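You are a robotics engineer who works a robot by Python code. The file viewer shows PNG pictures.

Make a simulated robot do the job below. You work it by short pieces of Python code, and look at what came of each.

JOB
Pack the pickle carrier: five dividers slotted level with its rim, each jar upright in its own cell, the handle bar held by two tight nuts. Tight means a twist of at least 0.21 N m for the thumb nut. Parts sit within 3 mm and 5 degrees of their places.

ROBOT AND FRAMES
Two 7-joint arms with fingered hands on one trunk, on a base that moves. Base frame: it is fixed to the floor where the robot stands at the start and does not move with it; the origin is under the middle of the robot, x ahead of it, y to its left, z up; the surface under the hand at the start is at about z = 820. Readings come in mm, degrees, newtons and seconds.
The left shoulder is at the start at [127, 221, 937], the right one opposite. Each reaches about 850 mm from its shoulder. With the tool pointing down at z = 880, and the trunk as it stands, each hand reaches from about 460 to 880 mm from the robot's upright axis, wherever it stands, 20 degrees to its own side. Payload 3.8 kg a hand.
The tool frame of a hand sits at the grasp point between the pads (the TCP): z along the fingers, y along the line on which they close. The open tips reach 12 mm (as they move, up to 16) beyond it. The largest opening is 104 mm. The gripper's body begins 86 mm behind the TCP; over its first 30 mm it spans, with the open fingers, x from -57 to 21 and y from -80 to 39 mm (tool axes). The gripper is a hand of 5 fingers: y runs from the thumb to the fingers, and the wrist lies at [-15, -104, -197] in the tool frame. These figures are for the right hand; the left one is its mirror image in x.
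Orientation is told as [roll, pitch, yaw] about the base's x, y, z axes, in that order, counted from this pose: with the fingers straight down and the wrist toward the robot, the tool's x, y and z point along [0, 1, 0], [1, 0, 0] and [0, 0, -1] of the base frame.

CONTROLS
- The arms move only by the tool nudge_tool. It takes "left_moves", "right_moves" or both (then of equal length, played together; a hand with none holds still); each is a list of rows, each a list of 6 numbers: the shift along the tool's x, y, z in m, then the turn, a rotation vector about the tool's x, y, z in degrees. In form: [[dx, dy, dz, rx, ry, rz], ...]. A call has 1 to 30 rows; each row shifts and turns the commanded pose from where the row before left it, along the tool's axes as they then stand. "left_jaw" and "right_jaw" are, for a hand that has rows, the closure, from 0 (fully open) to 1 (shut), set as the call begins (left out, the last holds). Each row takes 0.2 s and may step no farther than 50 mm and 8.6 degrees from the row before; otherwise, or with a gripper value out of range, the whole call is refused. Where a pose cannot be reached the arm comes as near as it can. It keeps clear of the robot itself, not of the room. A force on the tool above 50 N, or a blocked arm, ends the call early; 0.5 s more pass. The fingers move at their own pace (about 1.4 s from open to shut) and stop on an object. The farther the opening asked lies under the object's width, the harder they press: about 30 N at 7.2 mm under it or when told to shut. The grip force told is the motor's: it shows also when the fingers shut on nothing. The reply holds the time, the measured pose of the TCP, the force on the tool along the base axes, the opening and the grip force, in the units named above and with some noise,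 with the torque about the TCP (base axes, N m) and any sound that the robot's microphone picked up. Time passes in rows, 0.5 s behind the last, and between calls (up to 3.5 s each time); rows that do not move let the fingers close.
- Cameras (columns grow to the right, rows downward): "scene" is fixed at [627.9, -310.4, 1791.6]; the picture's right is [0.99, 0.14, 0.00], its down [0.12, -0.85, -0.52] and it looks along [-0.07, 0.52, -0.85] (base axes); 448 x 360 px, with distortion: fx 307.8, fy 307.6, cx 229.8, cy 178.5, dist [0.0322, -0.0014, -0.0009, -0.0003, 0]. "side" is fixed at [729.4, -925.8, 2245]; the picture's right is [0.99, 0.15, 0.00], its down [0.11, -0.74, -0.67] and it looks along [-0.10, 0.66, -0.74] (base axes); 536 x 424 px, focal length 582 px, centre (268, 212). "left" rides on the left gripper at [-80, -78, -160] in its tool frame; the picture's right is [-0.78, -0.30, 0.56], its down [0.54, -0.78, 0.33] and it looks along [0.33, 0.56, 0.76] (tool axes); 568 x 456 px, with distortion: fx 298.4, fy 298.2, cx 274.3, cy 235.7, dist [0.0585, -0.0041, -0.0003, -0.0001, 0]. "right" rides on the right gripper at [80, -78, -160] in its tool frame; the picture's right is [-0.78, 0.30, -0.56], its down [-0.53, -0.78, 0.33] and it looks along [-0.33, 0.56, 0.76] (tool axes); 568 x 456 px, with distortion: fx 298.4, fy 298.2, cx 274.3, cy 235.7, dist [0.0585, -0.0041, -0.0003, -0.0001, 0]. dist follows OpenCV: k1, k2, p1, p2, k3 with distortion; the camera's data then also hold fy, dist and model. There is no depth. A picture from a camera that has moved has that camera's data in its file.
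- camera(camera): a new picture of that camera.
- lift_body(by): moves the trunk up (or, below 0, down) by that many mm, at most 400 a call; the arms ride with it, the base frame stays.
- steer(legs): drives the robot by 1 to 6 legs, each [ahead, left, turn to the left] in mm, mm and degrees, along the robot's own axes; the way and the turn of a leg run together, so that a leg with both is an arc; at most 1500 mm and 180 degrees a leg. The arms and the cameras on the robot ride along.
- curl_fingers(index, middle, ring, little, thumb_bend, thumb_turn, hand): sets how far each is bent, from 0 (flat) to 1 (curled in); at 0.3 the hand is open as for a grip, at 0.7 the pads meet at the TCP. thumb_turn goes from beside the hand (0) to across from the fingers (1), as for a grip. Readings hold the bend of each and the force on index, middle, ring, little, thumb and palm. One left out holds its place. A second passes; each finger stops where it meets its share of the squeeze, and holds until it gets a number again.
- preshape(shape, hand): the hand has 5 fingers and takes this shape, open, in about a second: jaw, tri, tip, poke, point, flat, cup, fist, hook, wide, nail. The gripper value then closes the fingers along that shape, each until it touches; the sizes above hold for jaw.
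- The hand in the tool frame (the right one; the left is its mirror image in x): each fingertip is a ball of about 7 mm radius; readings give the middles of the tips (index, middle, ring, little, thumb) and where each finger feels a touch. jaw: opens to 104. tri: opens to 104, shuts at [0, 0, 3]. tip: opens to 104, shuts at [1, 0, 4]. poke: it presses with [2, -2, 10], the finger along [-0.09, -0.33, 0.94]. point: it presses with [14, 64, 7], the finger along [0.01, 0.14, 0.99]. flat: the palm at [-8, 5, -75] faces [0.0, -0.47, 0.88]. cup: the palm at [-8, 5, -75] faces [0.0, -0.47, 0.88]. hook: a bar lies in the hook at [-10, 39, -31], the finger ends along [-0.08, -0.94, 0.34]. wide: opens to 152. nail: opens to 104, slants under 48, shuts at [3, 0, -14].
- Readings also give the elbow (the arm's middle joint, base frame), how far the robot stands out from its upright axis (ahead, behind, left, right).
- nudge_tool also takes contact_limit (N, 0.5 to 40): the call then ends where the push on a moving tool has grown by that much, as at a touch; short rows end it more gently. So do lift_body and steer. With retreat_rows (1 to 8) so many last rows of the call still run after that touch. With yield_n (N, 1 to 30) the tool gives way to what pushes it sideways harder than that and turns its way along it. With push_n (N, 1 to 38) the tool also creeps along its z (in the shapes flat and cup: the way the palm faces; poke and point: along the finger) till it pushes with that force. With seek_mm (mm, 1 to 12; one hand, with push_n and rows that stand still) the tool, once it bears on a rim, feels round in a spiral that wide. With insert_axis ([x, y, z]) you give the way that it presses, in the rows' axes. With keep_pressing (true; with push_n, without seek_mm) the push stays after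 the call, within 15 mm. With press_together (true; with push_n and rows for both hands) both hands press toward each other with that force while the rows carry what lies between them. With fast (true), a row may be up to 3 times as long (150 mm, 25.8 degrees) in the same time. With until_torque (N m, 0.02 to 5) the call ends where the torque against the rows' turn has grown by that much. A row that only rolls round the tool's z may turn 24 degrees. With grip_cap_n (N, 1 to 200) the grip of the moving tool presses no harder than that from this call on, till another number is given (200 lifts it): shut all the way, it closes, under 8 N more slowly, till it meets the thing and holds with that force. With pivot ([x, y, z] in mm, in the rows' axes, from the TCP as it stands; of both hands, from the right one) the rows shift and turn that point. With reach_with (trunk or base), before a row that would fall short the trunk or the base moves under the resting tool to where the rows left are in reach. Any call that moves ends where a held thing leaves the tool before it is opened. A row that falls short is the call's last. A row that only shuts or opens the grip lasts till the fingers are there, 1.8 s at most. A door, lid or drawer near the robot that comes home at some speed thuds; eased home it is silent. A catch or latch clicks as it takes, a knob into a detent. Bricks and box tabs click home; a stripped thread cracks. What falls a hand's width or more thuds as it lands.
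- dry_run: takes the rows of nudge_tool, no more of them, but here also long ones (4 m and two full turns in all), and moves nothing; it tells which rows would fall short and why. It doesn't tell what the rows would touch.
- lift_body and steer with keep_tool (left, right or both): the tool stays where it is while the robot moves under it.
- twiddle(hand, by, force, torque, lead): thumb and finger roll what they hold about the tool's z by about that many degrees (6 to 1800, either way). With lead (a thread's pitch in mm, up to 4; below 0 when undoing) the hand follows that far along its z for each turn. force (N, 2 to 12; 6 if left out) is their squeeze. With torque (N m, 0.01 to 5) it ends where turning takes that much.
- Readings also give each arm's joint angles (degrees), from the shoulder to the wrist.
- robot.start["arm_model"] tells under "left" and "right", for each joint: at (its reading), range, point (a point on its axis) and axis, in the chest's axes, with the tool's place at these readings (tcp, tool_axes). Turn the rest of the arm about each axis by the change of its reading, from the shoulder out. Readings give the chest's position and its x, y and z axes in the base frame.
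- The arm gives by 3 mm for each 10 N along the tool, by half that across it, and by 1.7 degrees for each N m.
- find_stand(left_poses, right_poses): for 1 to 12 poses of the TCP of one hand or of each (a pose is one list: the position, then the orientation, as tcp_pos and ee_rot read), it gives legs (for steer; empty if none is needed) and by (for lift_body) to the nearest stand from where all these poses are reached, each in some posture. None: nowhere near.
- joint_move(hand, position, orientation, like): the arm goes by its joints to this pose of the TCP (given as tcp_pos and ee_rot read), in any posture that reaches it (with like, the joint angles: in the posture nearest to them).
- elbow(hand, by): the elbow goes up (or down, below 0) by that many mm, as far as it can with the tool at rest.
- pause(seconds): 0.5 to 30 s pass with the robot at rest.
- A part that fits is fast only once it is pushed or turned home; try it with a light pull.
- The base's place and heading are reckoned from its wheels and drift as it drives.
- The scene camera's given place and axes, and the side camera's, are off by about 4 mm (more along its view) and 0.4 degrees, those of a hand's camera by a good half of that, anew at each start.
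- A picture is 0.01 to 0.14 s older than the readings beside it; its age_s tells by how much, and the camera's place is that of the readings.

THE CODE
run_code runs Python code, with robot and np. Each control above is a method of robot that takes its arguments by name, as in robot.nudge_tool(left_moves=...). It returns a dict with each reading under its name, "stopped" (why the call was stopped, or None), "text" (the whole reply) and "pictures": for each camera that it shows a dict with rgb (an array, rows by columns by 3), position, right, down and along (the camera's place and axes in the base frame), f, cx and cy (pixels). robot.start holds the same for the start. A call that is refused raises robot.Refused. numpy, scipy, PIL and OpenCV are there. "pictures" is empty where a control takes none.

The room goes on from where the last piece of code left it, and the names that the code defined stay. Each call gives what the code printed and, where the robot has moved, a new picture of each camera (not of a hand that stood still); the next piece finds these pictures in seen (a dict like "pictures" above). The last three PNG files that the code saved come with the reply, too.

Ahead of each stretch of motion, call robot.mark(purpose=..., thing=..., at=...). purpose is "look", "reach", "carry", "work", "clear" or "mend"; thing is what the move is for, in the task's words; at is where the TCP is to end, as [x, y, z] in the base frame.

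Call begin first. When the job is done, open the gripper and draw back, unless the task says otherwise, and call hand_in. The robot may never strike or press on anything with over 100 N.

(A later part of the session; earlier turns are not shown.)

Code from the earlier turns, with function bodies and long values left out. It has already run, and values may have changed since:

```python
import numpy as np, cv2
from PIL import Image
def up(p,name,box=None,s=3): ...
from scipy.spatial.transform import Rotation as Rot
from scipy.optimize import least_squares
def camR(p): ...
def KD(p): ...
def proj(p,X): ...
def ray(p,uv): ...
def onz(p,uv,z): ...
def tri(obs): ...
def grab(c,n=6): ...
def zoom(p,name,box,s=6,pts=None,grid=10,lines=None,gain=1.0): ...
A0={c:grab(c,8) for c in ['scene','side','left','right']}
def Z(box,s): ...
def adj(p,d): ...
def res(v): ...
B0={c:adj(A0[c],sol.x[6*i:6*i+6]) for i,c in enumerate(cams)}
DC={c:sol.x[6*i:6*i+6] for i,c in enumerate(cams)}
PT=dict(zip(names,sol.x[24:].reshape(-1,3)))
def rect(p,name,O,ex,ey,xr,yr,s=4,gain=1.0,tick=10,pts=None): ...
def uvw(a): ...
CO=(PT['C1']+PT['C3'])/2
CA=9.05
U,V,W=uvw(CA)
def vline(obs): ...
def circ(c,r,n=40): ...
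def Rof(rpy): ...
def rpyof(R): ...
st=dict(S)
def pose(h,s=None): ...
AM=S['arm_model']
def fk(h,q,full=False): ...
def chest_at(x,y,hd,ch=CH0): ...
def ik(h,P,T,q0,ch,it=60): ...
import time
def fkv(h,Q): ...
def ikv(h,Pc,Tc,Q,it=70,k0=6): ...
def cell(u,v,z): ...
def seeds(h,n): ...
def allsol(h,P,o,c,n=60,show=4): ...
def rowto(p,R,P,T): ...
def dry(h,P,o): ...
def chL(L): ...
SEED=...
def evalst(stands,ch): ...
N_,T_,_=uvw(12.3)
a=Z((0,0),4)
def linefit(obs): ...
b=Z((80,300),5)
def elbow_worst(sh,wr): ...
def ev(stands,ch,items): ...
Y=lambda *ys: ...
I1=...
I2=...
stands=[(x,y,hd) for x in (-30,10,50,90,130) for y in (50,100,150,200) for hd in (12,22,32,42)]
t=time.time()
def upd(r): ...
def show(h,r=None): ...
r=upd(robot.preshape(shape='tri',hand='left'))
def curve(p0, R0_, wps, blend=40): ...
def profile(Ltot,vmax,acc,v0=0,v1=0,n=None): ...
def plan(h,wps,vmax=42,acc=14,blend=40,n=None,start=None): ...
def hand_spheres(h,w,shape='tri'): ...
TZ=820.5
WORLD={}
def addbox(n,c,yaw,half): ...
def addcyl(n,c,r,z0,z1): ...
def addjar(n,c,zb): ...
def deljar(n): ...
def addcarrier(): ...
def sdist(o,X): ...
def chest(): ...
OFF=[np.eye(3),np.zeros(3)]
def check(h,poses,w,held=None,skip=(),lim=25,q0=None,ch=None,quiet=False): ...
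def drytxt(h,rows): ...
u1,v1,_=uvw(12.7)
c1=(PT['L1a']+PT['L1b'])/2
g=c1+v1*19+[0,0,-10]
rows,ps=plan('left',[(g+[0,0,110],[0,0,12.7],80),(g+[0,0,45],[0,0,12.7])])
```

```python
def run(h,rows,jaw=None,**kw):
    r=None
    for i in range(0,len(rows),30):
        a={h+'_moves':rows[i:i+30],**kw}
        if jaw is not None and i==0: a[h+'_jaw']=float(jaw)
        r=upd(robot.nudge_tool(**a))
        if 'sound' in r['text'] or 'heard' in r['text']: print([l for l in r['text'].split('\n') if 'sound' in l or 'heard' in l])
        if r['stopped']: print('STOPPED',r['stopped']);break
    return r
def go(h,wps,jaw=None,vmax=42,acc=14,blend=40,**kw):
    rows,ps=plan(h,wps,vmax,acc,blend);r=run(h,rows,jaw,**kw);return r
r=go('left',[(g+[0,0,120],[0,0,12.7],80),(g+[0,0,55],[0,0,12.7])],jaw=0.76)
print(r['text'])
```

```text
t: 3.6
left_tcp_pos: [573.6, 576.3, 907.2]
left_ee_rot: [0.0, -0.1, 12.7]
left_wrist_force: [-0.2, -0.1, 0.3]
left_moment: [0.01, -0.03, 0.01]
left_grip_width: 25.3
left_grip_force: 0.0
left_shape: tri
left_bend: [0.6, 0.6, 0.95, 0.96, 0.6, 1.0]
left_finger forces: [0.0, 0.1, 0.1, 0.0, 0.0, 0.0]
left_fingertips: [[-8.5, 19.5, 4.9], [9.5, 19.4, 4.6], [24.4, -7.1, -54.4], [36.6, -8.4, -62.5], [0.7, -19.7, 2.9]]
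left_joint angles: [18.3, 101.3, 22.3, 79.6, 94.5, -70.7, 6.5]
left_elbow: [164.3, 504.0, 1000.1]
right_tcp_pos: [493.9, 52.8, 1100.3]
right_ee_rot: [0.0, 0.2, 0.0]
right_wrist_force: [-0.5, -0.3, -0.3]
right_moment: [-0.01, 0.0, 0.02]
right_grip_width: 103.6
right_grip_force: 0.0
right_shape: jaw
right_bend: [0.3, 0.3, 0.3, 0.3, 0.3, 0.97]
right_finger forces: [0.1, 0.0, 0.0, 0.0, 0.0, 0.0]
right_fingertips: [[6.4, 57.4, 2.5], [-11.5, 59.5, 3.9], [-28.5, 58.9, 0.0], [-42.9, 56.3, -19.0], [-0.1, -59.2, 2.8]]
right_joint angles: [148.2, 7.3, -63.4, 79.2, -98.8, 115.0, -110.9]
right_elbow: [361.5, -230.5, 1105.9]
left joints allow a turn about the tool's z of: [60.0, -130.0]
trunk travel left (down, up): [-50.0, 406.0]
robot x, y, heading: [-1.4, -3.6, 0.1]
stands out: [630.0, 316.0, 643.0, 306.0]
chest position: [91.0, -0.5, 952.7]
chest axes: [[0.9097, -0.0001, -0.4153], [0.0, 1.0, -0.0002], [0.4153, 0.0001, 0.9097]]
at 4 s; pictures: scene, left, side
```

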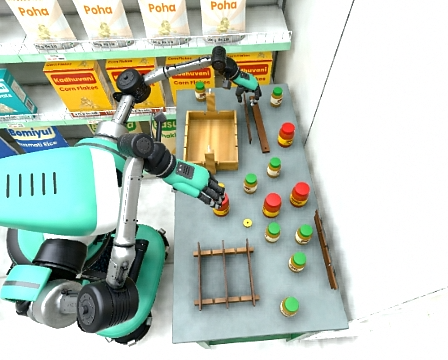

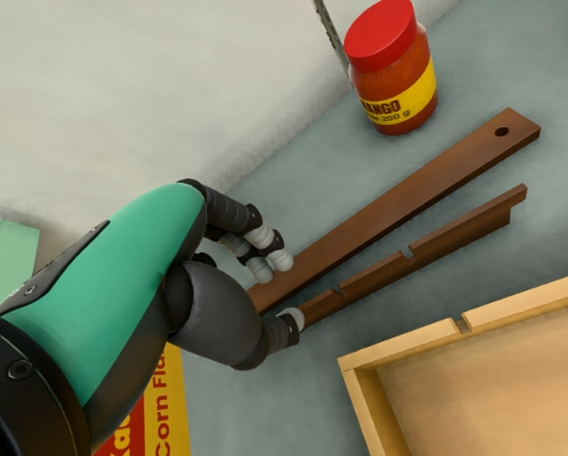

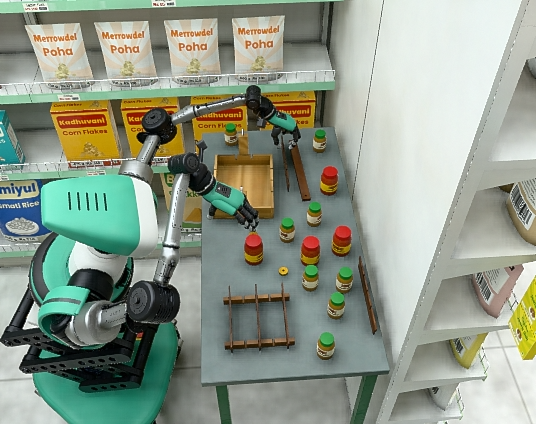

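```python
def div_outline(kind='L',t=4.0,side=-1,H=42,E=16,nw=3):
    # local: x across, y along, z up, origin top middle
    a,b=(126,117) if kind=='L' else (99,90)
    if kind=='L':
        pts=[(-a,0)]+[q for c in (-54,0,54) for q in ((c-nw,0),(c-nw,-21.5),(c+nw,-21.5),(c+nw,0))]+[(a,0),(a,-E),(b,-E),(b,-H),(-b,-H),(-b,-E),(-a,-E),(-a,0)]
    else:
        pts=[(-a,0),(a,0),(a,-E),(b,-E),(b,-H)]+[q for c in (27,-27) for q in ((c+nw,-H),(c+nw,-20.5),(c-nw,-20.5),(c-nw,-H))]+[(-b,-H),(-b,-E),(-a,-E),(-a,0)]
    face=[[(side*t/2,*pts[i]),(side*t/2,*pts[i+1])] for i in range(len(pts)-1)]
    top=[[(-side*t/2,*pts[i]),(-side*t/2,*pts[i+1])] for i in range(len(pts)-1) if pts[i][1]==0 and pts[i+1][1]==0]
    return np.array(face+top,float)
def car_outline(a=99,b=126,w=8,nw=3):
    L=[]
    for s in (1,-1):
        for (v0,v1) in ((-b,-54-nw),(-54+nw,-nw),(nw,54-nw),(54+nw,b)):
            L+=[[(s*a,v0,0),(s*a,v1,0)],[(s*(a-w),max(v0,-b+w),0),(s*(a-w),min(v1,b-w),0)]]
        for v in (-54,0,54):
            for e in (nw,-nw): L.append([(s*a,v+e,0),(s*(a-w),v+e,0)])
        for (u0,u1) in ((-a,-27-nw),(-27+nw,27-nw),(27+nw,a)):
            L+=[[(u0,s*b,0),(u1,s*b,0)],[(max(u0,-a+w),s*(b-w),0),(min(u1,a-w),s*(b-w),0)]]
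        for u in (-27,27):
            for e in (nw,-nw): L.append([(u+e,s*b,0),(u+e,s*(b-w),0)])
    return np.array(L,float)
Rz=lambda a:Rot.from_euler('z',a,degrees=True).as_matrix()
place=lambda L,c,R:L@R.T+c
A1=grab('left',6);pA1=pose('left')
lines=list(place(div_outline(),c1,Rz(12.7)))+list(place(car_outline(),CO,Rz(CA)))+[circ(PT['bh1'],3.5),circ(PT['R4'],23.5)]
zoom(A1,'a.png',(260,90,568,456),4,lines=lines,gain=1.4)
zoom(A1,'b.png',(380,160,540,290),8,gain=1.8)
```

```text
Traceback (most recent call last):
  File "code19", line 28, in <module>
    zoom(A1,'a.png',(260,90,568,456),4,lines=lines,gain=1.4)
    ~~~~^^^^^^^^^^^^^^^^^^^^^^^^^^^^^^^^^^^^^^^^^^^^^^^^^^^^
  File "code2", line 54, in zoom
    q=np.array([f(*x) for x in proj(p,L)],np.int32);cv2.polylines(im,[q],False,(0,255,255),1,cv2.LINE_AA)
OverflowError: Python integer 10263780117 out of bounds for int32
at 4 s; pictures: none, as the robot has not moved
```

```python
def inview(p,X):
    c=(np.atleast_2d(X)-np.array(p['position']))@camR(p).T
    return (c[:,2]>20)&(np.hypot(c[:,0],c[:,1])<1.5*c[:,2])
_zoom=zoom
def zoom(p,name,box,s=6,pts=None,grid=10,lines=None,gain=1.0):
    im=_zoom(p,None,box,s,None,grid,None,gain)
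    f=lambda uv:np.round(((uv-np.array(box[:2])+.5)*s-.5)*8).astype(np.int32)
    for L in (lines if lines is not None else []):
        L=np.array(L,float)
        if len(L)==2: L=np.linspace(L[0],L[1],12)
        L=L[inview(p,L)]
        if len(L)>1: cv2.polylines(im,[f(proj(p,L))],False,(0,255,255),1,cv2.LINE_AA,3)
    if pts is not None:
        X=np.atleast_2d(np.array(pts,float));X=X[inview(p,X)]
        for q in f(proj(p,X))//8: cv2.drawMarker(im,(int(q[0]),int(q[1])),(0,255,255),0,9,1)
    if name: Image.fromarray(im).save(name)
    return im
zoom(A1,'a.png',(260,90,568,456),4,lines=lines,gain=1.4)
zoom(A1,'b.png',(380,160,540,290),8,gain=1.8)
```

```text
at 4 s; pictures: a.png, b.png
```

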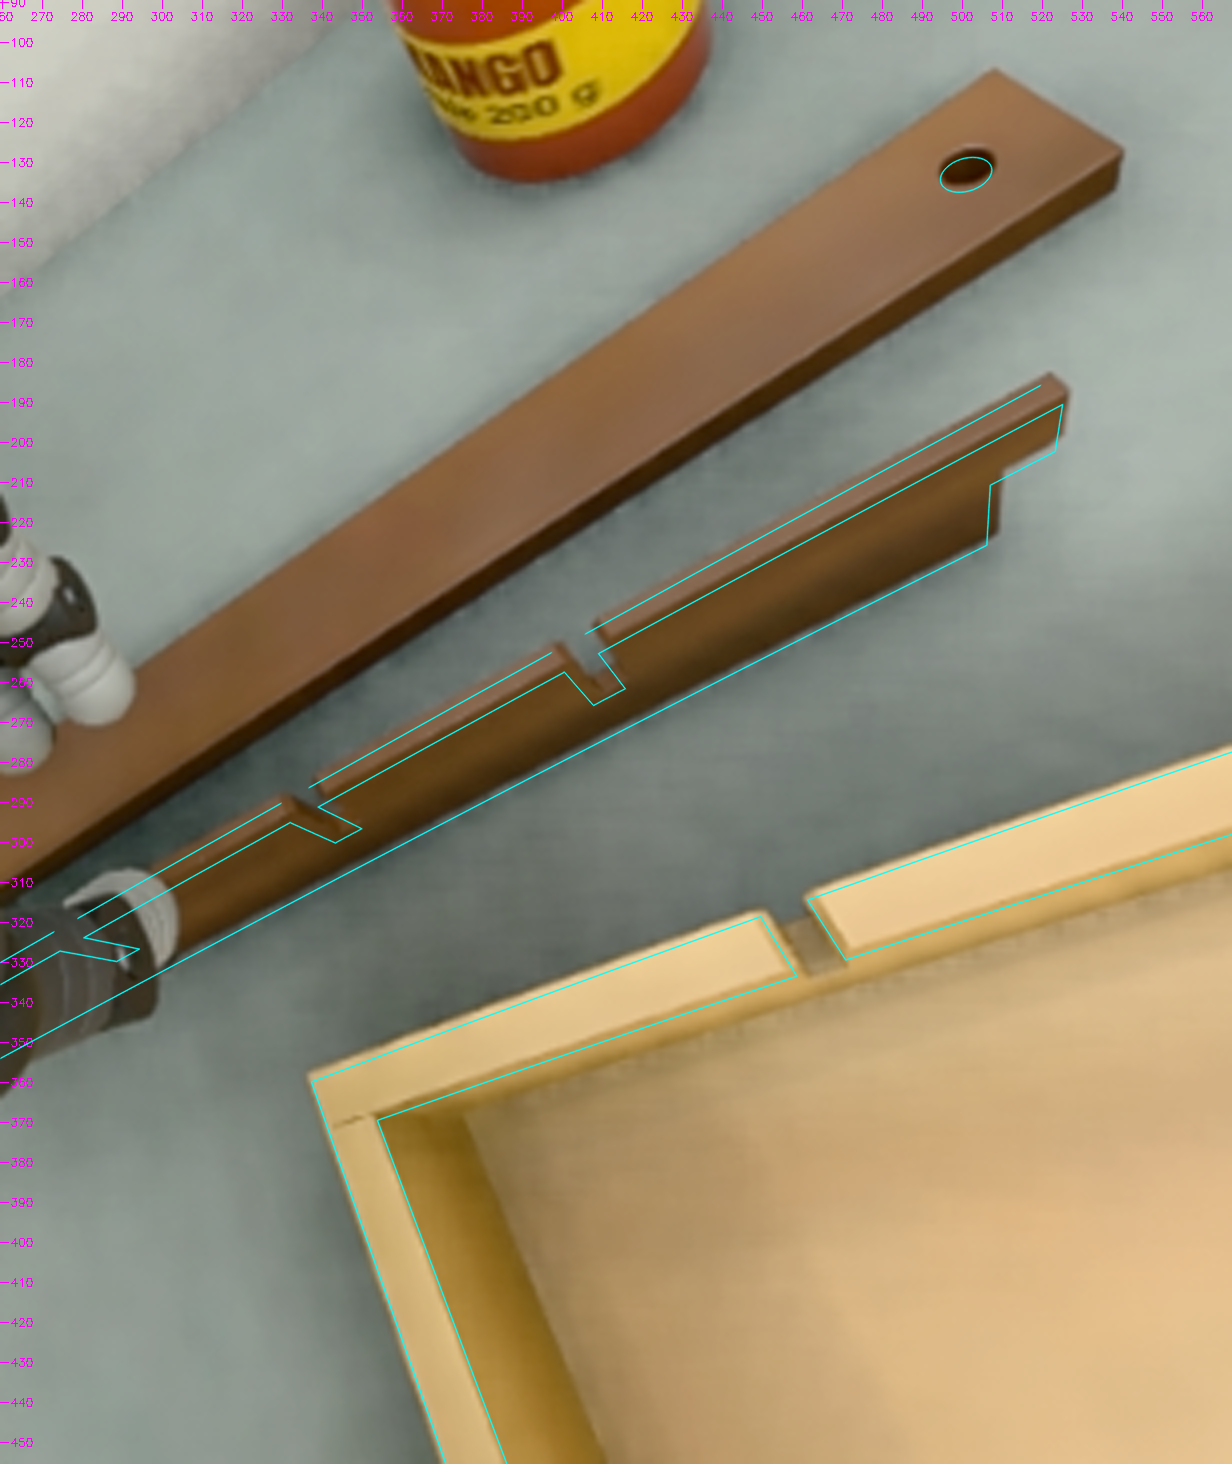

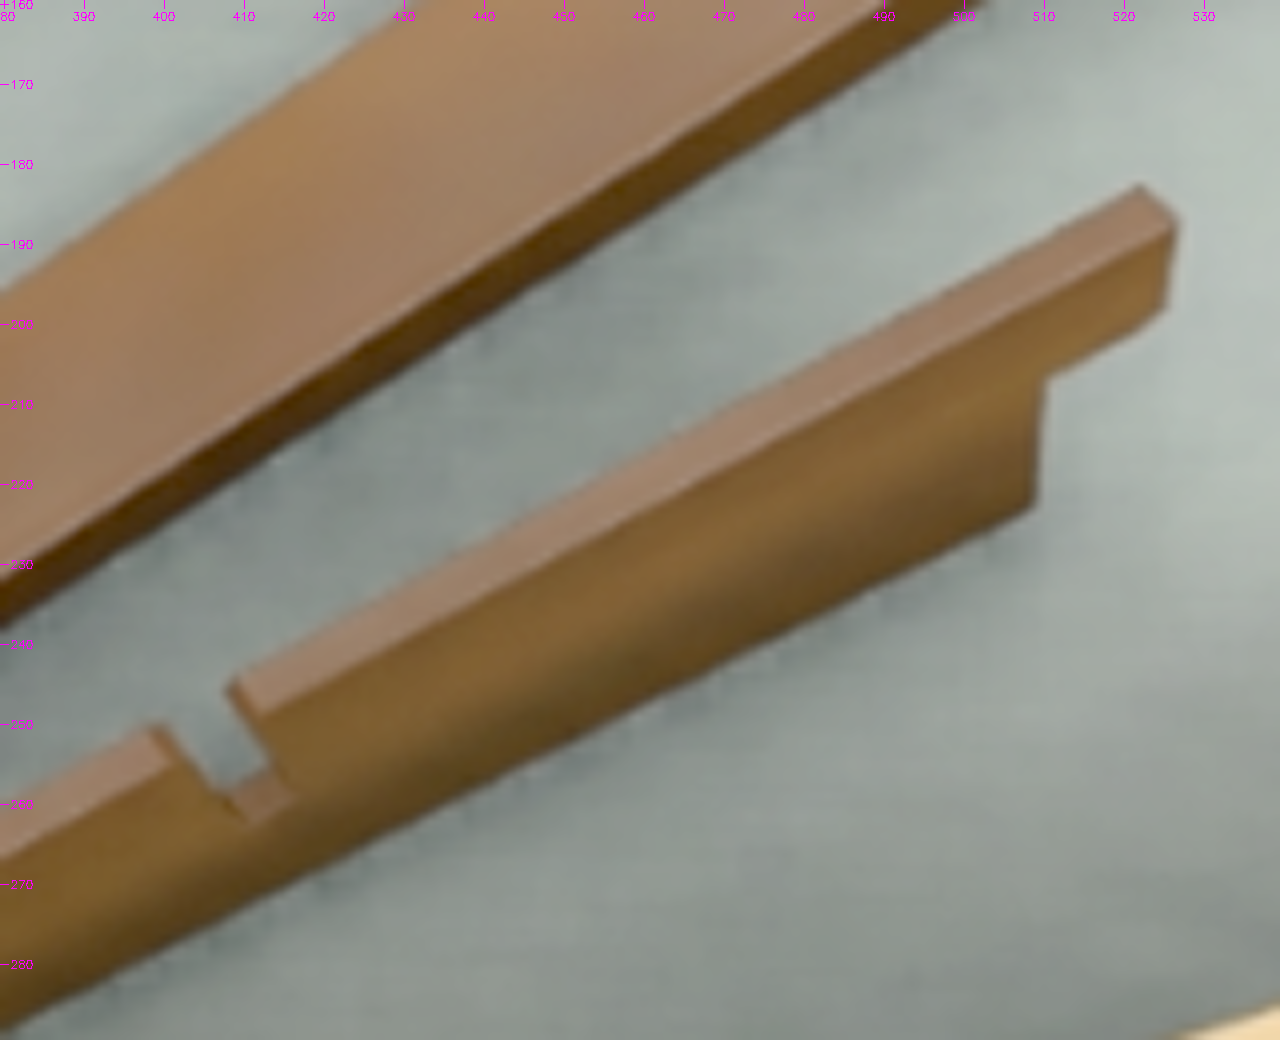

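```python
from scipy.ndimage import map_coordinates, gaussian_filter
def woody(c): return (c[...,0]-c[...,2]>14)&(c[...,0]>c[...,1]+3)
def edgepts(p,segs,Rr,step=2.0,trim=1.2,mask=None,test=woody,gmin=5):
    im=p.get('_f')
    if im is None: im=p['_f']=p['rgb'].astype(float)
    out=[];H,Wd=im.shape[:2];ds=np.arange(-Rr-1.5,Rr+1.51,.25)
    for i,(a,b) in enumerate(segs):
        tt=np.linspace(0,1,40);X=a+tt[:,None]*(b-a);ok=inview(p,X)
        if ok.sum()<2: continue
        uv=proj(p,X[ok]);tt=tt[ok];s=np.r_[0,np.cumsum(np.linalg.norm(np.diff(uv,axis=0),axis=1))]
        if s[-1]<2*trim+.3: continue
        n=max(1,int((s[-1]-2*trim)/step));ts=np.interp(trim+(np.arange(n)+.5)/n*(s[-1]-2*trim),s,tt)
        X=a+ts[:,None]*(b-a);uv=proj(p,X);d=proj(p,X+(b-a)*1e-3)-uv;d/=np.linalg.norm(d,axis=1)[:,None];nr=np.c_[-d[:,1],d[:,0]]
        for t,q,nn,dd in zip(ts,uv,nr,d):
            if not(4<q[0]<Wd-5 and 4<q[1]<H-5): continue
            if mask is not None and not mask(q): continue
            G=q+ds[None,:,None]*nn+np.array([-.6,0,.6])[:,None,None]*dd
            pr=cv2.remap(im,G[...,0].astype(np.float32),G[...,1].astype(np.float32),cv2.INTER_CUBIC).mean(0)
            pr2=np.sqrt(np.maximum(pr,0))*0+pr
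            gr=np.linalg.norm(pr2[4:]-pr2[:-4],axis=1);gd=ds[2:-2]
            pk=[k for k in range(1,len(gr)-1) if gr[k]>=gr[k-1] and gr[k]>gr[k+1] and abs(gd[k])<=Rr and gr[k]>gmin]
            if not pk: continue
            k=max(pk,key=lambda k:gr[k]*np.exp(-(gd[k]/Rr)**2*1.2))
            if test is not None and not(test(pr[max(k+2-6,0)]) or test(pr[min(k+2+6,len(pr)-1)])): continue
            o=gd[k]+.25*.5*(gr[k-1]-gr[k+1])/(gr[k-1]-2*gr[k]+gr[k+1])
            out.append((i,t,*(q+o*nn),*nn))
    return np.array(out).reshape(-1,6)
def efit(model,x0,sig,Rs=(4,2.5,1.5,1.2),spx=.3,verbose=True,**kw):
    # model(x)-> list of (camera, segments[, mask])
    x=np.array(x0,float);x0=x.copy();sig=np.array(sig,float)
    for Rr in Rs:
        E=[edgepts(m[0],m[1],Rr,mask=(m[2] if len(m)>2 else None),**kw) for m in model(x)]
        def rs(x):
            r=[]
            for m,e in zip(model(x),E):
                if len(e)==0: continue
                i=e[:,0].astype(int);X=m[1][i,0]+e[:,1:2]*(m[1][i,1]-m[1][i,0])
                r.append(((proj(m[0],X)-e[:,2:4])*e[:,4:6]).sum(1)/spx)
            return np.concatenate(r+[(x-x0)/sig])
        s=least_squares(rs,x,loss='cauchy',f_scale=max(1.5,Rr),x_scale=sig);x=s.x
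    f=s.fun[:-len(x)]*spx
    sd=np.sqrt(np.diag(np.linalg.inv(s.jac.T@s.jac)))
    if verbose: print('n',[len(e) for e in E],'mad px %.2f'%np.median(np.abs(f)),'x',x.round(2),'sd',sd.round(2))
    return x
def div_outline(kind='L',t=4.0,side=-1,H=42,E=16,nw=3,a=None,b=None,ch=1.2):
    a=a or (126 if kind=='L' else 99);b=b or a-9
    S_=[];add=lambda p,q:S_.append([(side*t/2,*p),(side*t/2,*q)])
    if kind=='L':
        tops=[(-a,-54-nw-ch),(-54+nw+ch,-nw-ch),(nw+ch,54-nw-ch),(54+nw+ch,a)];bots=[(-b,b)]
        for c in (-54,0,54): add((c-nw,-H/2-.5),(c+nw,-H/2-.5))
    else:
        tops=[(-a,a)];bots=[(-b,-27-nw-ch),(-27+nw+ch,27-nw-ch),(27+nw+ch,b)]
    for y0,y1 in tops: add((y0,0),(y1,0));S_.append([(-side*t/2,y0,0),(-side*t/2,y1,0)])
    for y0,y1 in bots: add((y0,-H),(y1,-H))
    for s in (1,-1):
        add((s*a,0),(s*a,-E));add((s*a,-E),(s*b,-E));add((s*b,-E),(s*b,-H));S_.append([(t/2,s*a,0),(-t/2,s*a,0)])
    if kind=='L':
        for c in (-54,0,54):
            for s in (1,-1): add((c+s*nw,-ch),(c+s*nw,-H/2))
    else:
        for c in (-27,27):
            for s in (1,-1): add((c+s*nw,-H+ch),(c+s*nw,-H/2))
    return np.array(S_,float)
m1=lambda q:q[0]>305
f=lambda x:[(A1,place(div_outline('L',x[4],-1,x[5],x[6],x[7],x[8],x[9]),c1+x[:3],Rz(12.7+x[3])),m1)]
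x=efit(f,[0.5,-1,.5,0,4,42,16,2.7,126,117],[3,3,3,1,1,2,2,1,2,2])
zoom(A1,'a.png',(300,170,540,330),5,lines=f(x)[0][1],gain=1.8)
f2=lambda x:[(A1,place(car_outline(x[4],x[5],x[6],x[7]),CO+x[:3],Rz(CA+x[3]))),(adj(A0['left'],x[8:14]),place(car_outline(x[4],x[5],x[6],x[7]),CO+x[:3],Rz(CA+x[3])))]
x2=efit(f2,[0,0,0,0,99,126,8,3.5,*DC['left']],[3,3,3,1,2,2,1,1,1,1,1,.15,.15,.15],Rs=(2.5,1.5,1.2))
zoom(f2(x2)[1][0],'b.png',(270,190,550,440),4,lines=f2(x2)[1][1])
```

```text
n [368] mad px 0.07 x [  0.52  -2.     3.85  -0.18   4.    42.61  15.8    2.17 124.49 116.47] sd [0.38 0.24 1.09 0.02 0.04 0.25 0.25 0.15 0.51 0.47]
n [318, 594] mad px 0.06 x [  0.45   1.07  -0.27  -0.28  99.04 125.79   7.97   3.26   0.43   2.63  -1.23  -0.11   0.08  -0.08] sd [0.12 0.05 0.8  0.02 0.23 0.3  0.03 0.04 0.69 0.66 0.37 0.08 0.07 0.02]
at 4 s; pictures: a.png, b.png
```

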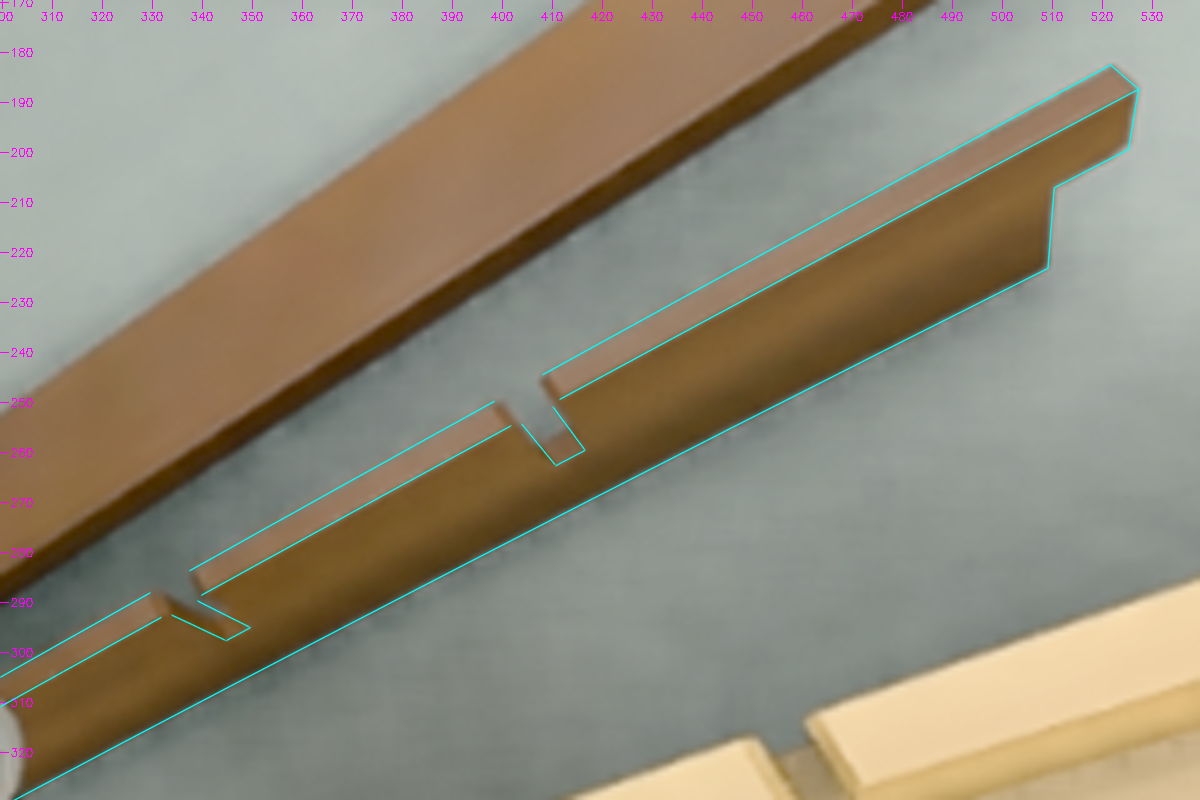

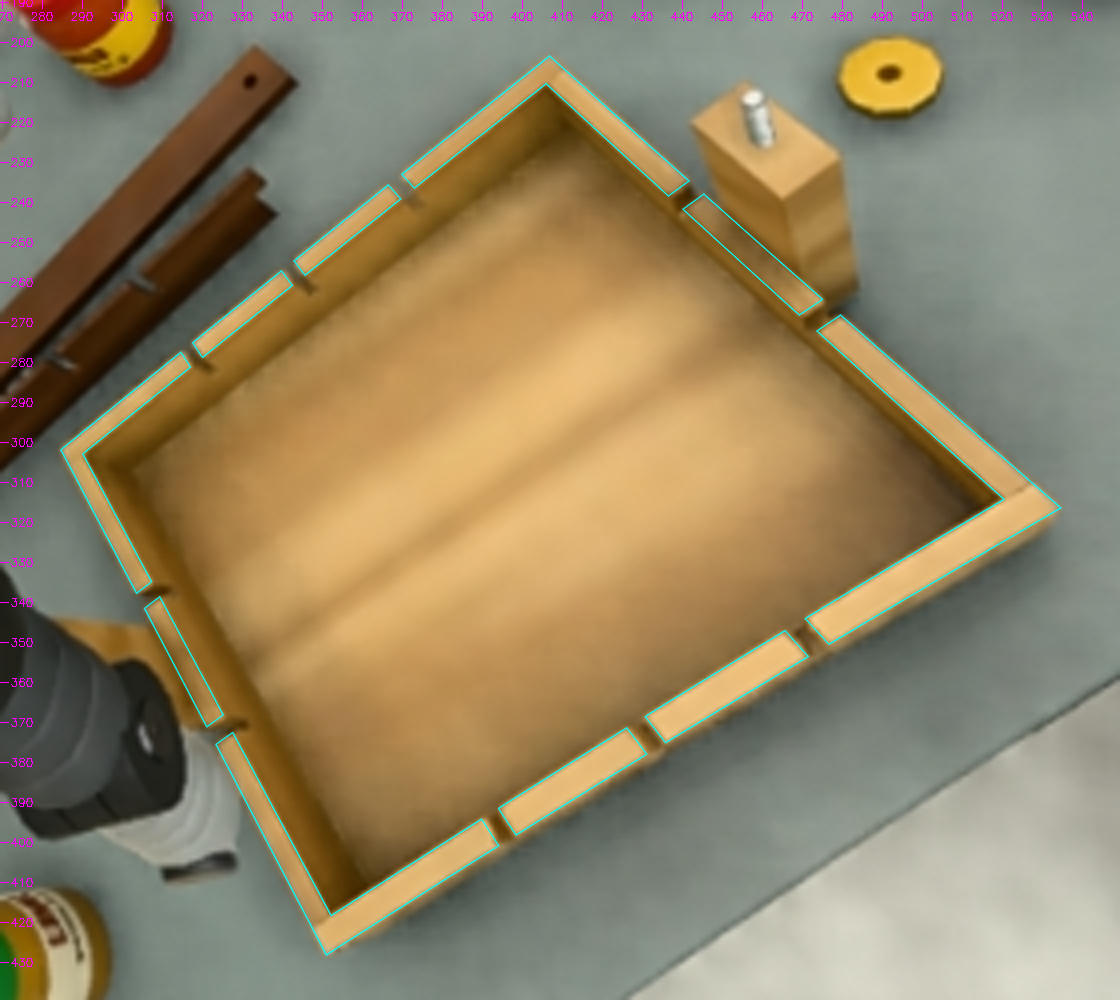

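```python
g=c1+[.6,-1,0]+v1*19;g[2]=853.5
go('left',[(g,[0,0,12.6])],vmax=20,acc=8);show('left')
A2=grab('left',4)
r=run('left',[[0]*6],jaw=1.0,grip_cap_n=20);show('left');print(st['left_fingertips'])
A3=grab('left',4)
Image.fromarray(np.hstack([zoom(A2,None,(230,80,568,330),2,gain=1.4),zoom(A3,None,(230,80,568,330),2,gain=1.4)])).save('a.png')
```

```text
left pos [575.3, 575.8, 853.3] rot [0.0, -0.1, 12.7] F [-0.1, -0.6, 0.1] M [0.0, -0.03, 0.02] w 25.3 gf 0.1 ff [0.1, 0.1, 0.0, 0.0, 0.0, 0.0]
   q [20.0, 93.6, 19.6, 84.3, 87.0, -68.7, 8.3] elbow [154.4, 509.5, 962.7] stopped None
left pos [575.3, 576.0, 853.0] rot [-0.1, -0.1, 12.7] F [0.0, -0.4, -0.1] M [-0.05, 0.02, -0.05] w 0.2 gf 20.1 ff [11.9, 7.9, 0.1, 0.1, 18.4, 0.0]
   q [20.0, 93.6, 19.6, 84.3, 87.1, -68.6, 8.3] elbow [154.4, 509.5, 962.7] stopped None
[[-3.2, 4.7, 3.3], [10.2, 4.9, 3.2], [25.3, -7.3, -61.1], [35.8, -7.3, -66.8], [1.2, -9.4, 1.8]]
at 7 s; pictures: scene, left, side, a.png
```

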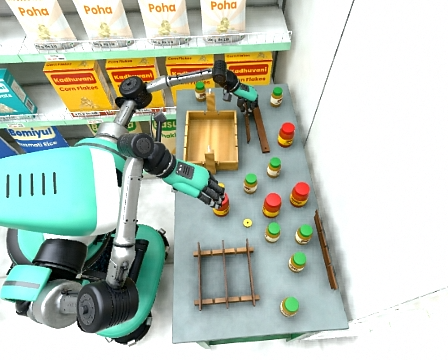

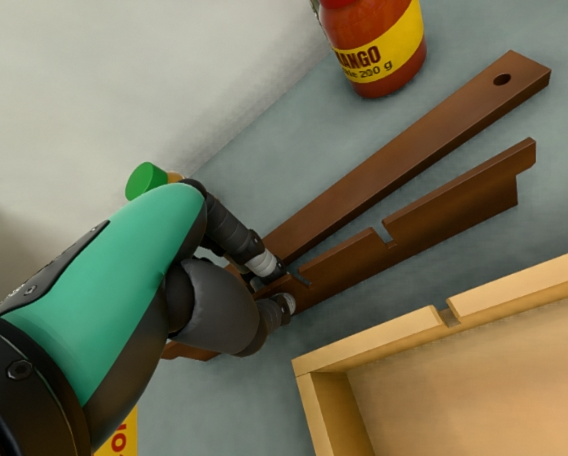

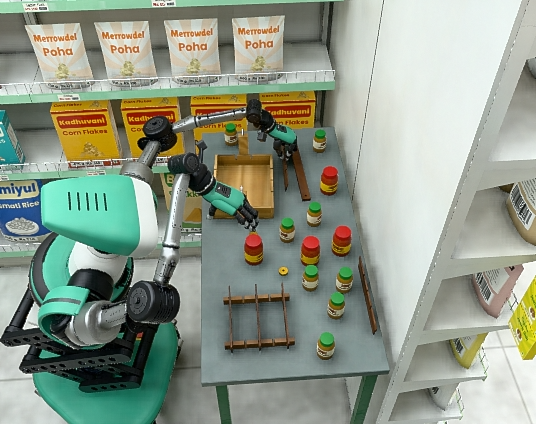

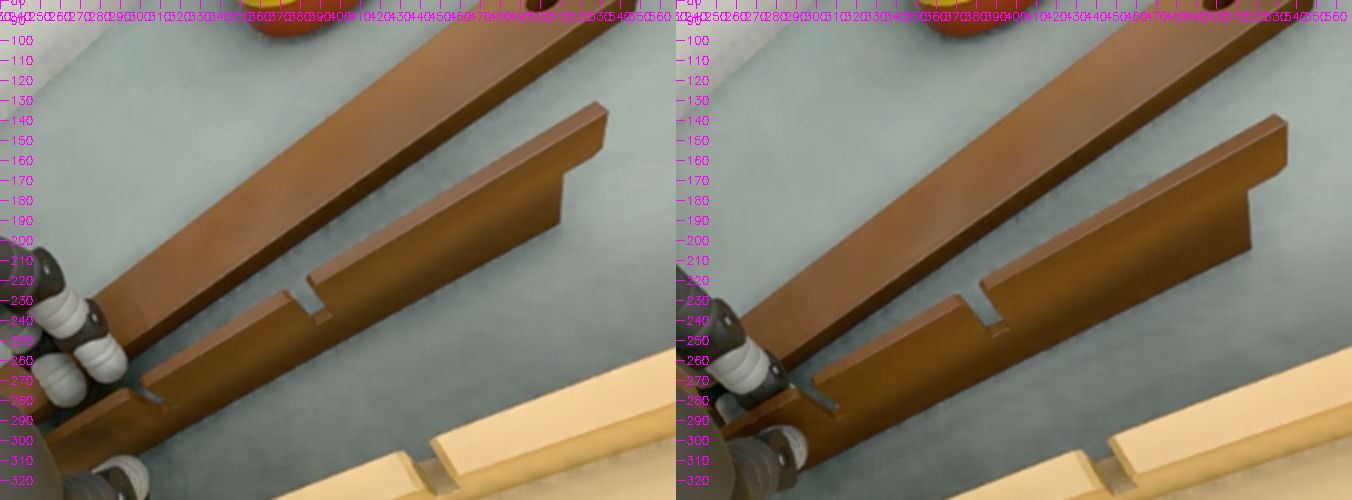

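```python
cl=car_outline(99,126,8,3.25)
def f(x):
    d=place(div_outline('L',x[4],-1,x[5],x[6],x[7],x[8],x[9],3.25-x[7]),c1+x[:3],Rz(12.7+x[3]));c=place(cl,CO+x[10:13],Rz(CA+x[13]))
    b=adj(A2,x[14:20])
    return [(A1,d,m1),(b,d,lambda q:q[0]>310),(A1,c),(b,c),(adj(A0['left'],x[20:26]),c)]
xx=efit(f,[0.5,-1.5,2,-.2,4,43,16,2.2,125.5,117, .5,1,0,-.25, 0,0,0,0,0,0, 0,0,0,0,0,0],[3,3,3,1,1,2,2,1,2,2, 3,3,3,1, .3,.3,.3,.07,.07,.07, 1,1,1,.1,.1,.1])
zoom(A2,'a.png',(370,110,550,260),7,gain=1.8)
```

```text
n [371, 402, 317, 363, 595] mad px 0.07 x [  1.96  -1.66  -0.01  -0.17   4.07  43.44  16.2    2.26 125.8  117.65   0.57   1.12  -0.86  -0.28   0.13   0.04   0.99  -0.05  -0.06   0.08   2.33   2.06
  -1.04  -0.04   0.31  -0.07] sd [0.15 0.09 0.39 0.01 0.02 0.13 0.13 0.05 0.17 0.16 0.02 0.05 0.11 0.01 0.1  0.13 0.1  0.04 0.04 0.02 0.43 0.55 0.26 0.07 0.06 0.02]
at 7 s; pictures: a.png
```

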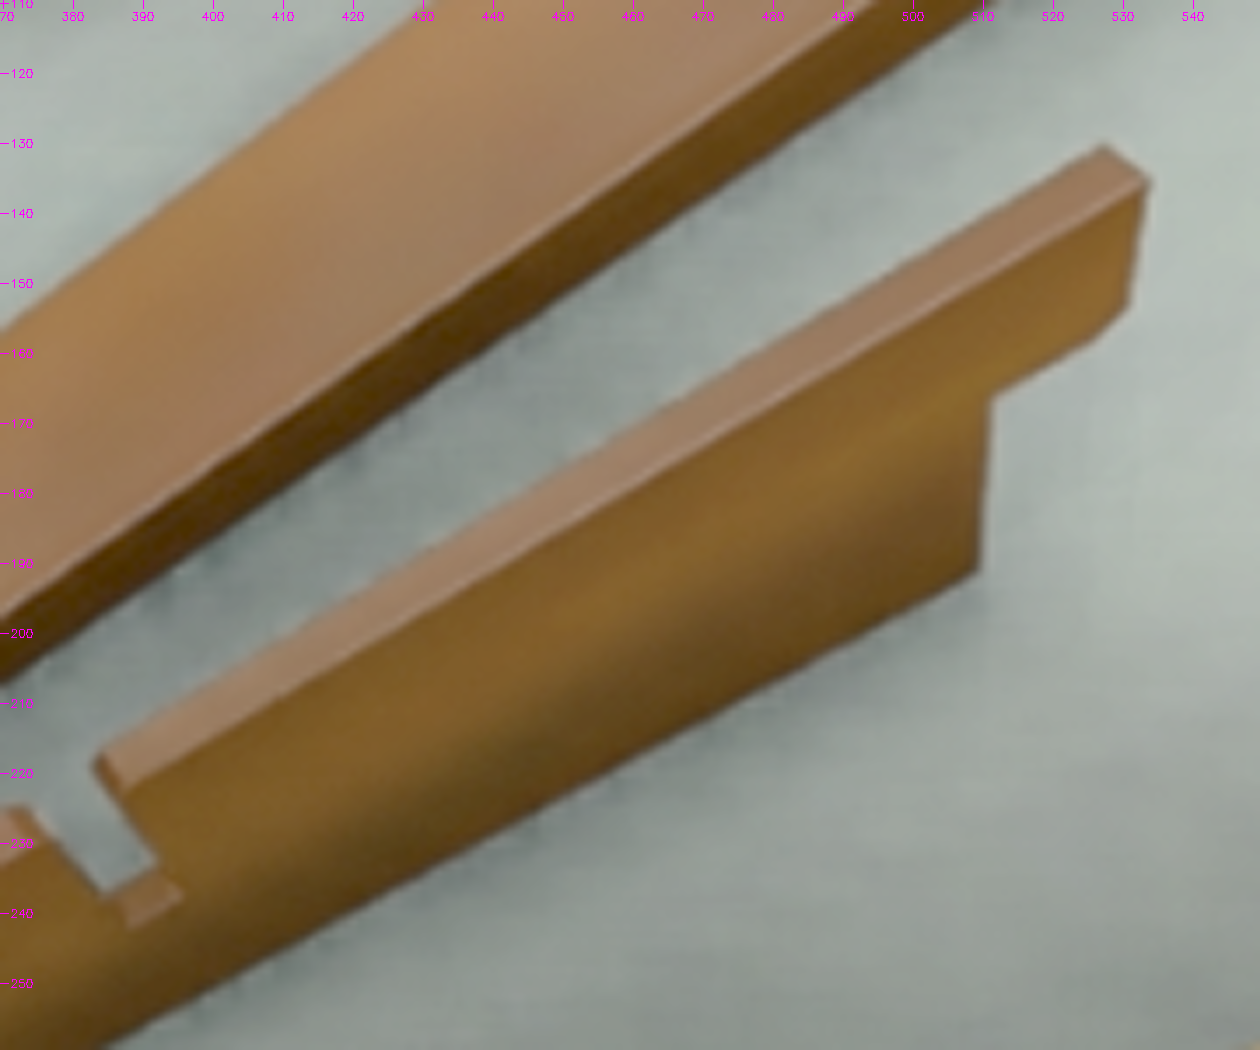

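```python
DL=lambda side:div_outline('L',4.0,side,43.3,16.2,2.25,125.6,117.5,1.0)
DS=lambda side:div_outline('S',4.0,side,43.3,16.2,2.25,98.6,90.5,1.0)
RV=lambda v:Rot.from_rotvec(np.radians(v)).as_matrix()
CO=CO+[.57,1.12,-.8];CA=CA-.28;U,V,W=uvw(CA);addcarrier()
def fitpose(cam,segs,c,R,mask=None,sig=(3,3,3,3,6,3),Rs=(6,4,2.5,1.5,1.2),**kw):
    f=lambda x:[(cam,place(segs,c+R@x[:3],R@RV(x[3:])),mask)]
    x=efit(f,np.zeros(6),sig,Rs=Rs,**kw);return c+R@x[:3],R@RV(x[3:])
def inhand(h,c,R):
    p,T=pose(h);return T.T@(c-p),T.T@R
def fromhand(h,ih):
    p,T=pose(h);return p+T@ih[0],T@ih[1]
def eul(R): return Rot.from_matrix(R).as_euler('xyz',degrees=True)
cd,Rd=fitpose(A3,DL(-1),c1+[0.5,-1.7,0],Rz(12.5)@RV([0,8,0]),lambda q:q[0]>310)
print(cd,eul(Rd))
zoom(A3,'a.png',(280,110,550,320),4,gain=1.6,lines=place(DL(-1),cd,Rd))
IH=inhand('left',cd,Rd)
def tool_for(ih,c,R):
    T=R@ih[1].T;return c-T@ih[0],T
def held_div(ih,kind):
    a,b=(125,117) if kind=='L' else (98,90)
    pts=np.array([[0,y,z] for z,e in ((-2,a-1),(-14,a-1),(-28,b-1.5),(-41,b-1.5)) for y in np.linspace(-e,e,41)])
    return np.c_[pts@ih[1].T+ih[0],np.full(len(pts),2.)]
Pt,Tt=tool_for(IH,cell(27,0,CO[2]),Rz(CA));print(Pt,rpyof(Tt))
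```

```text
n [411] mad px 0.08 x [ 1.58  1.16  0.81  0.9  -0.14 -1.56] sd [0.17 0.05 0.25 0.11 0.05 0.07]
[579.51 556.88 863.04] [ 0.68  7.87 10.92]
[478.54 445.45 863.3 ] [-1.03 -7.94 10.66]
at 7 s; pictures: a.png
```

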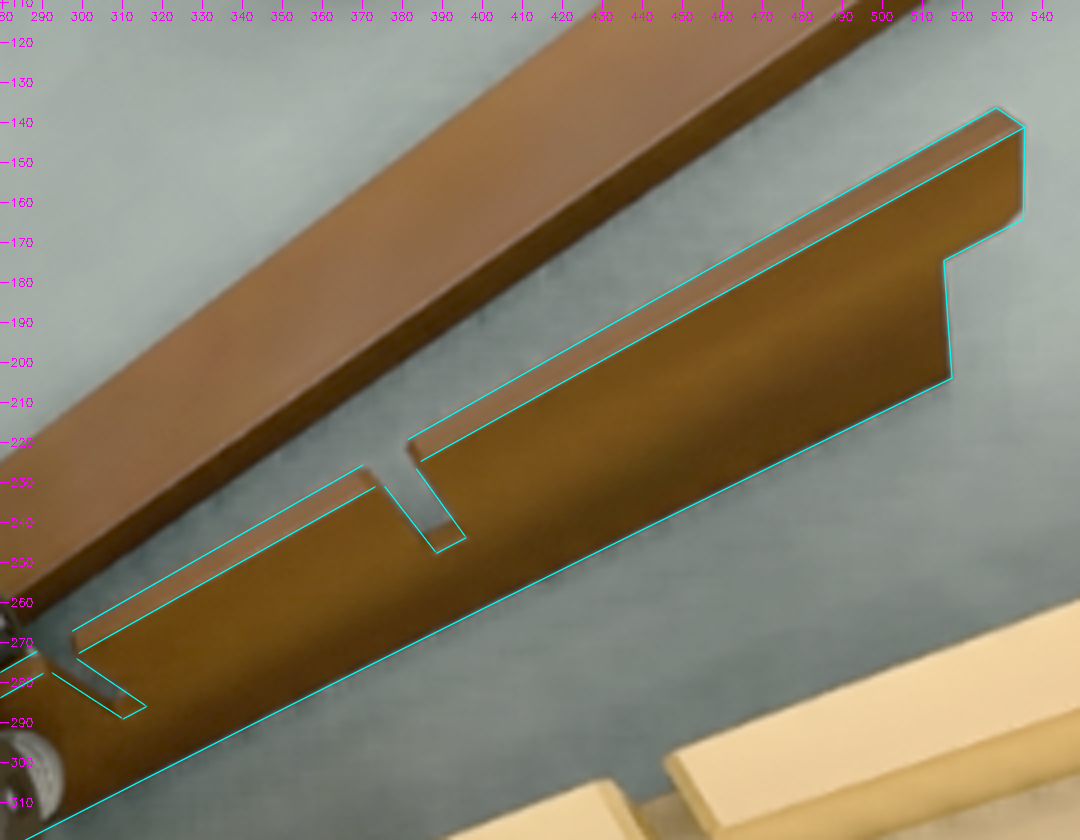

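```python
WORLD.pop('L1')
p,T=pose('left')
Ph=Pt+[0,0,43.3+12]
wps=[(p+[0,0,85],T,45),(Ph+[0,0,18]+U*8,Tt,25),(Ph,Tt)]
rows,ps=plan('left',wps,vmax=28,acc=9)
b,q=check('left',ps[2:],2,held_div(IH,'L'));check('left',[(Pt,Tt)],22,q0=q)
print(drytxt('left',rows))
if min(v[0] for v in b.values())>4:
    robot.mark(purpose='carry',thing='long divider',at=Pt.round().tolist())
    run('left',rows);show('left');print(st['left_fingertips'])
```

```text
10 rows; q [  23.   68.   48.  123.   70. -100.   23.] elbow [145. 499. 846.] margin (14, 6, 8) err 0.0 near {'post1': (9.2, 9, (104, 3, -9)), 'post-1': (9.2, 9, (-143, -4, -6)), 'wv1': (11.7, 9, (96, -1, 29)), 'wv-1': (11.7, 9, (-134, -9, 32))}
1 rows; q [ 16.  59.  49. 128.  64. -96.  20.] elbow [126. 482. 803.] margin (16, 4, 0) err 0.0 near {'wu1': (23.4, 0, (10, 37, -21))}
every row is in reach
left pos [478.3, 445.9, 918.2] rot [-0.8, -7.6, 10.8] F [0.4, 0.1, 0.0] M [-0.04, -0.01, -0.01] w 0.0 gf 20.0 ff [10.2, 9.1, 0.0, 0.0, 19.3, 0.0]
   q [32.7, 64.5, 41.4, 122.9, 66.9, -104.5, 21.4] elbow [161.1, 492.0, 832.4] stopped None
[[-10.5, 2.1, 3.5], [10.2, 4.9, 3.2], [25.4, -3.5, -64.7], [37.8, -4.6, -70.2], [1.2, -9.4, 1.8]]
at 10 s; pictures: scene, left, side
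```

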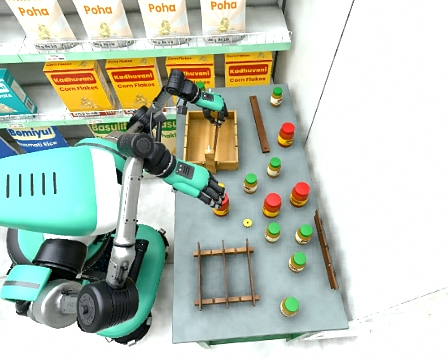

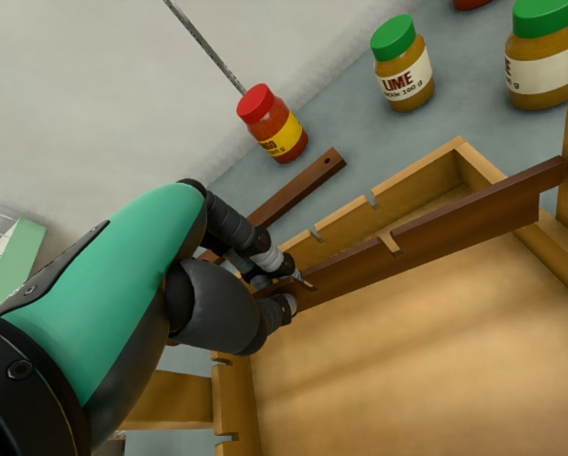

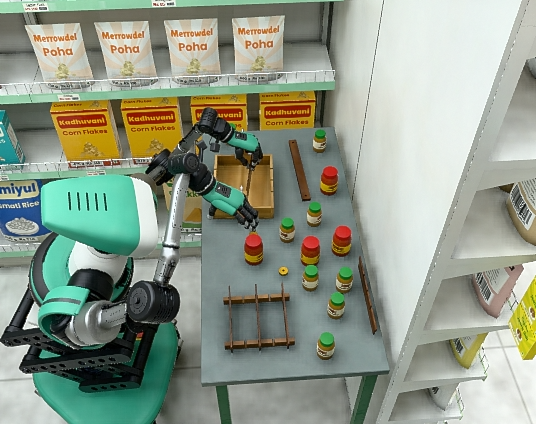

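```python
A4=grab('left',4);print(robot.pause(seconds=0.5)['left_fingertips']) if False else None
cd,Rd=fromhand('left',IH)
best=None
Rd0=Rd@RV([0,0,-10]);gp=pose('left')[0];cd0=gp+Rd0@Rd.T@(cd-gp)
Image.fromarray(np.vstack([zoom(A4,None,(200,110,568,456),3,gain=1.6,lines=list(place(DL(-1),cd0,Rd0))+list(place(cl,CO,Rz(CA))))])).save('a.png')
sc=adj(grab('scene',4),DC['scene']);zoom(sc,'b.png',(170,70,260,180),9,lines=place(DL(1),cd0,Rd0))
```

```text
at 10 s; pictures: a.png, b.png
```

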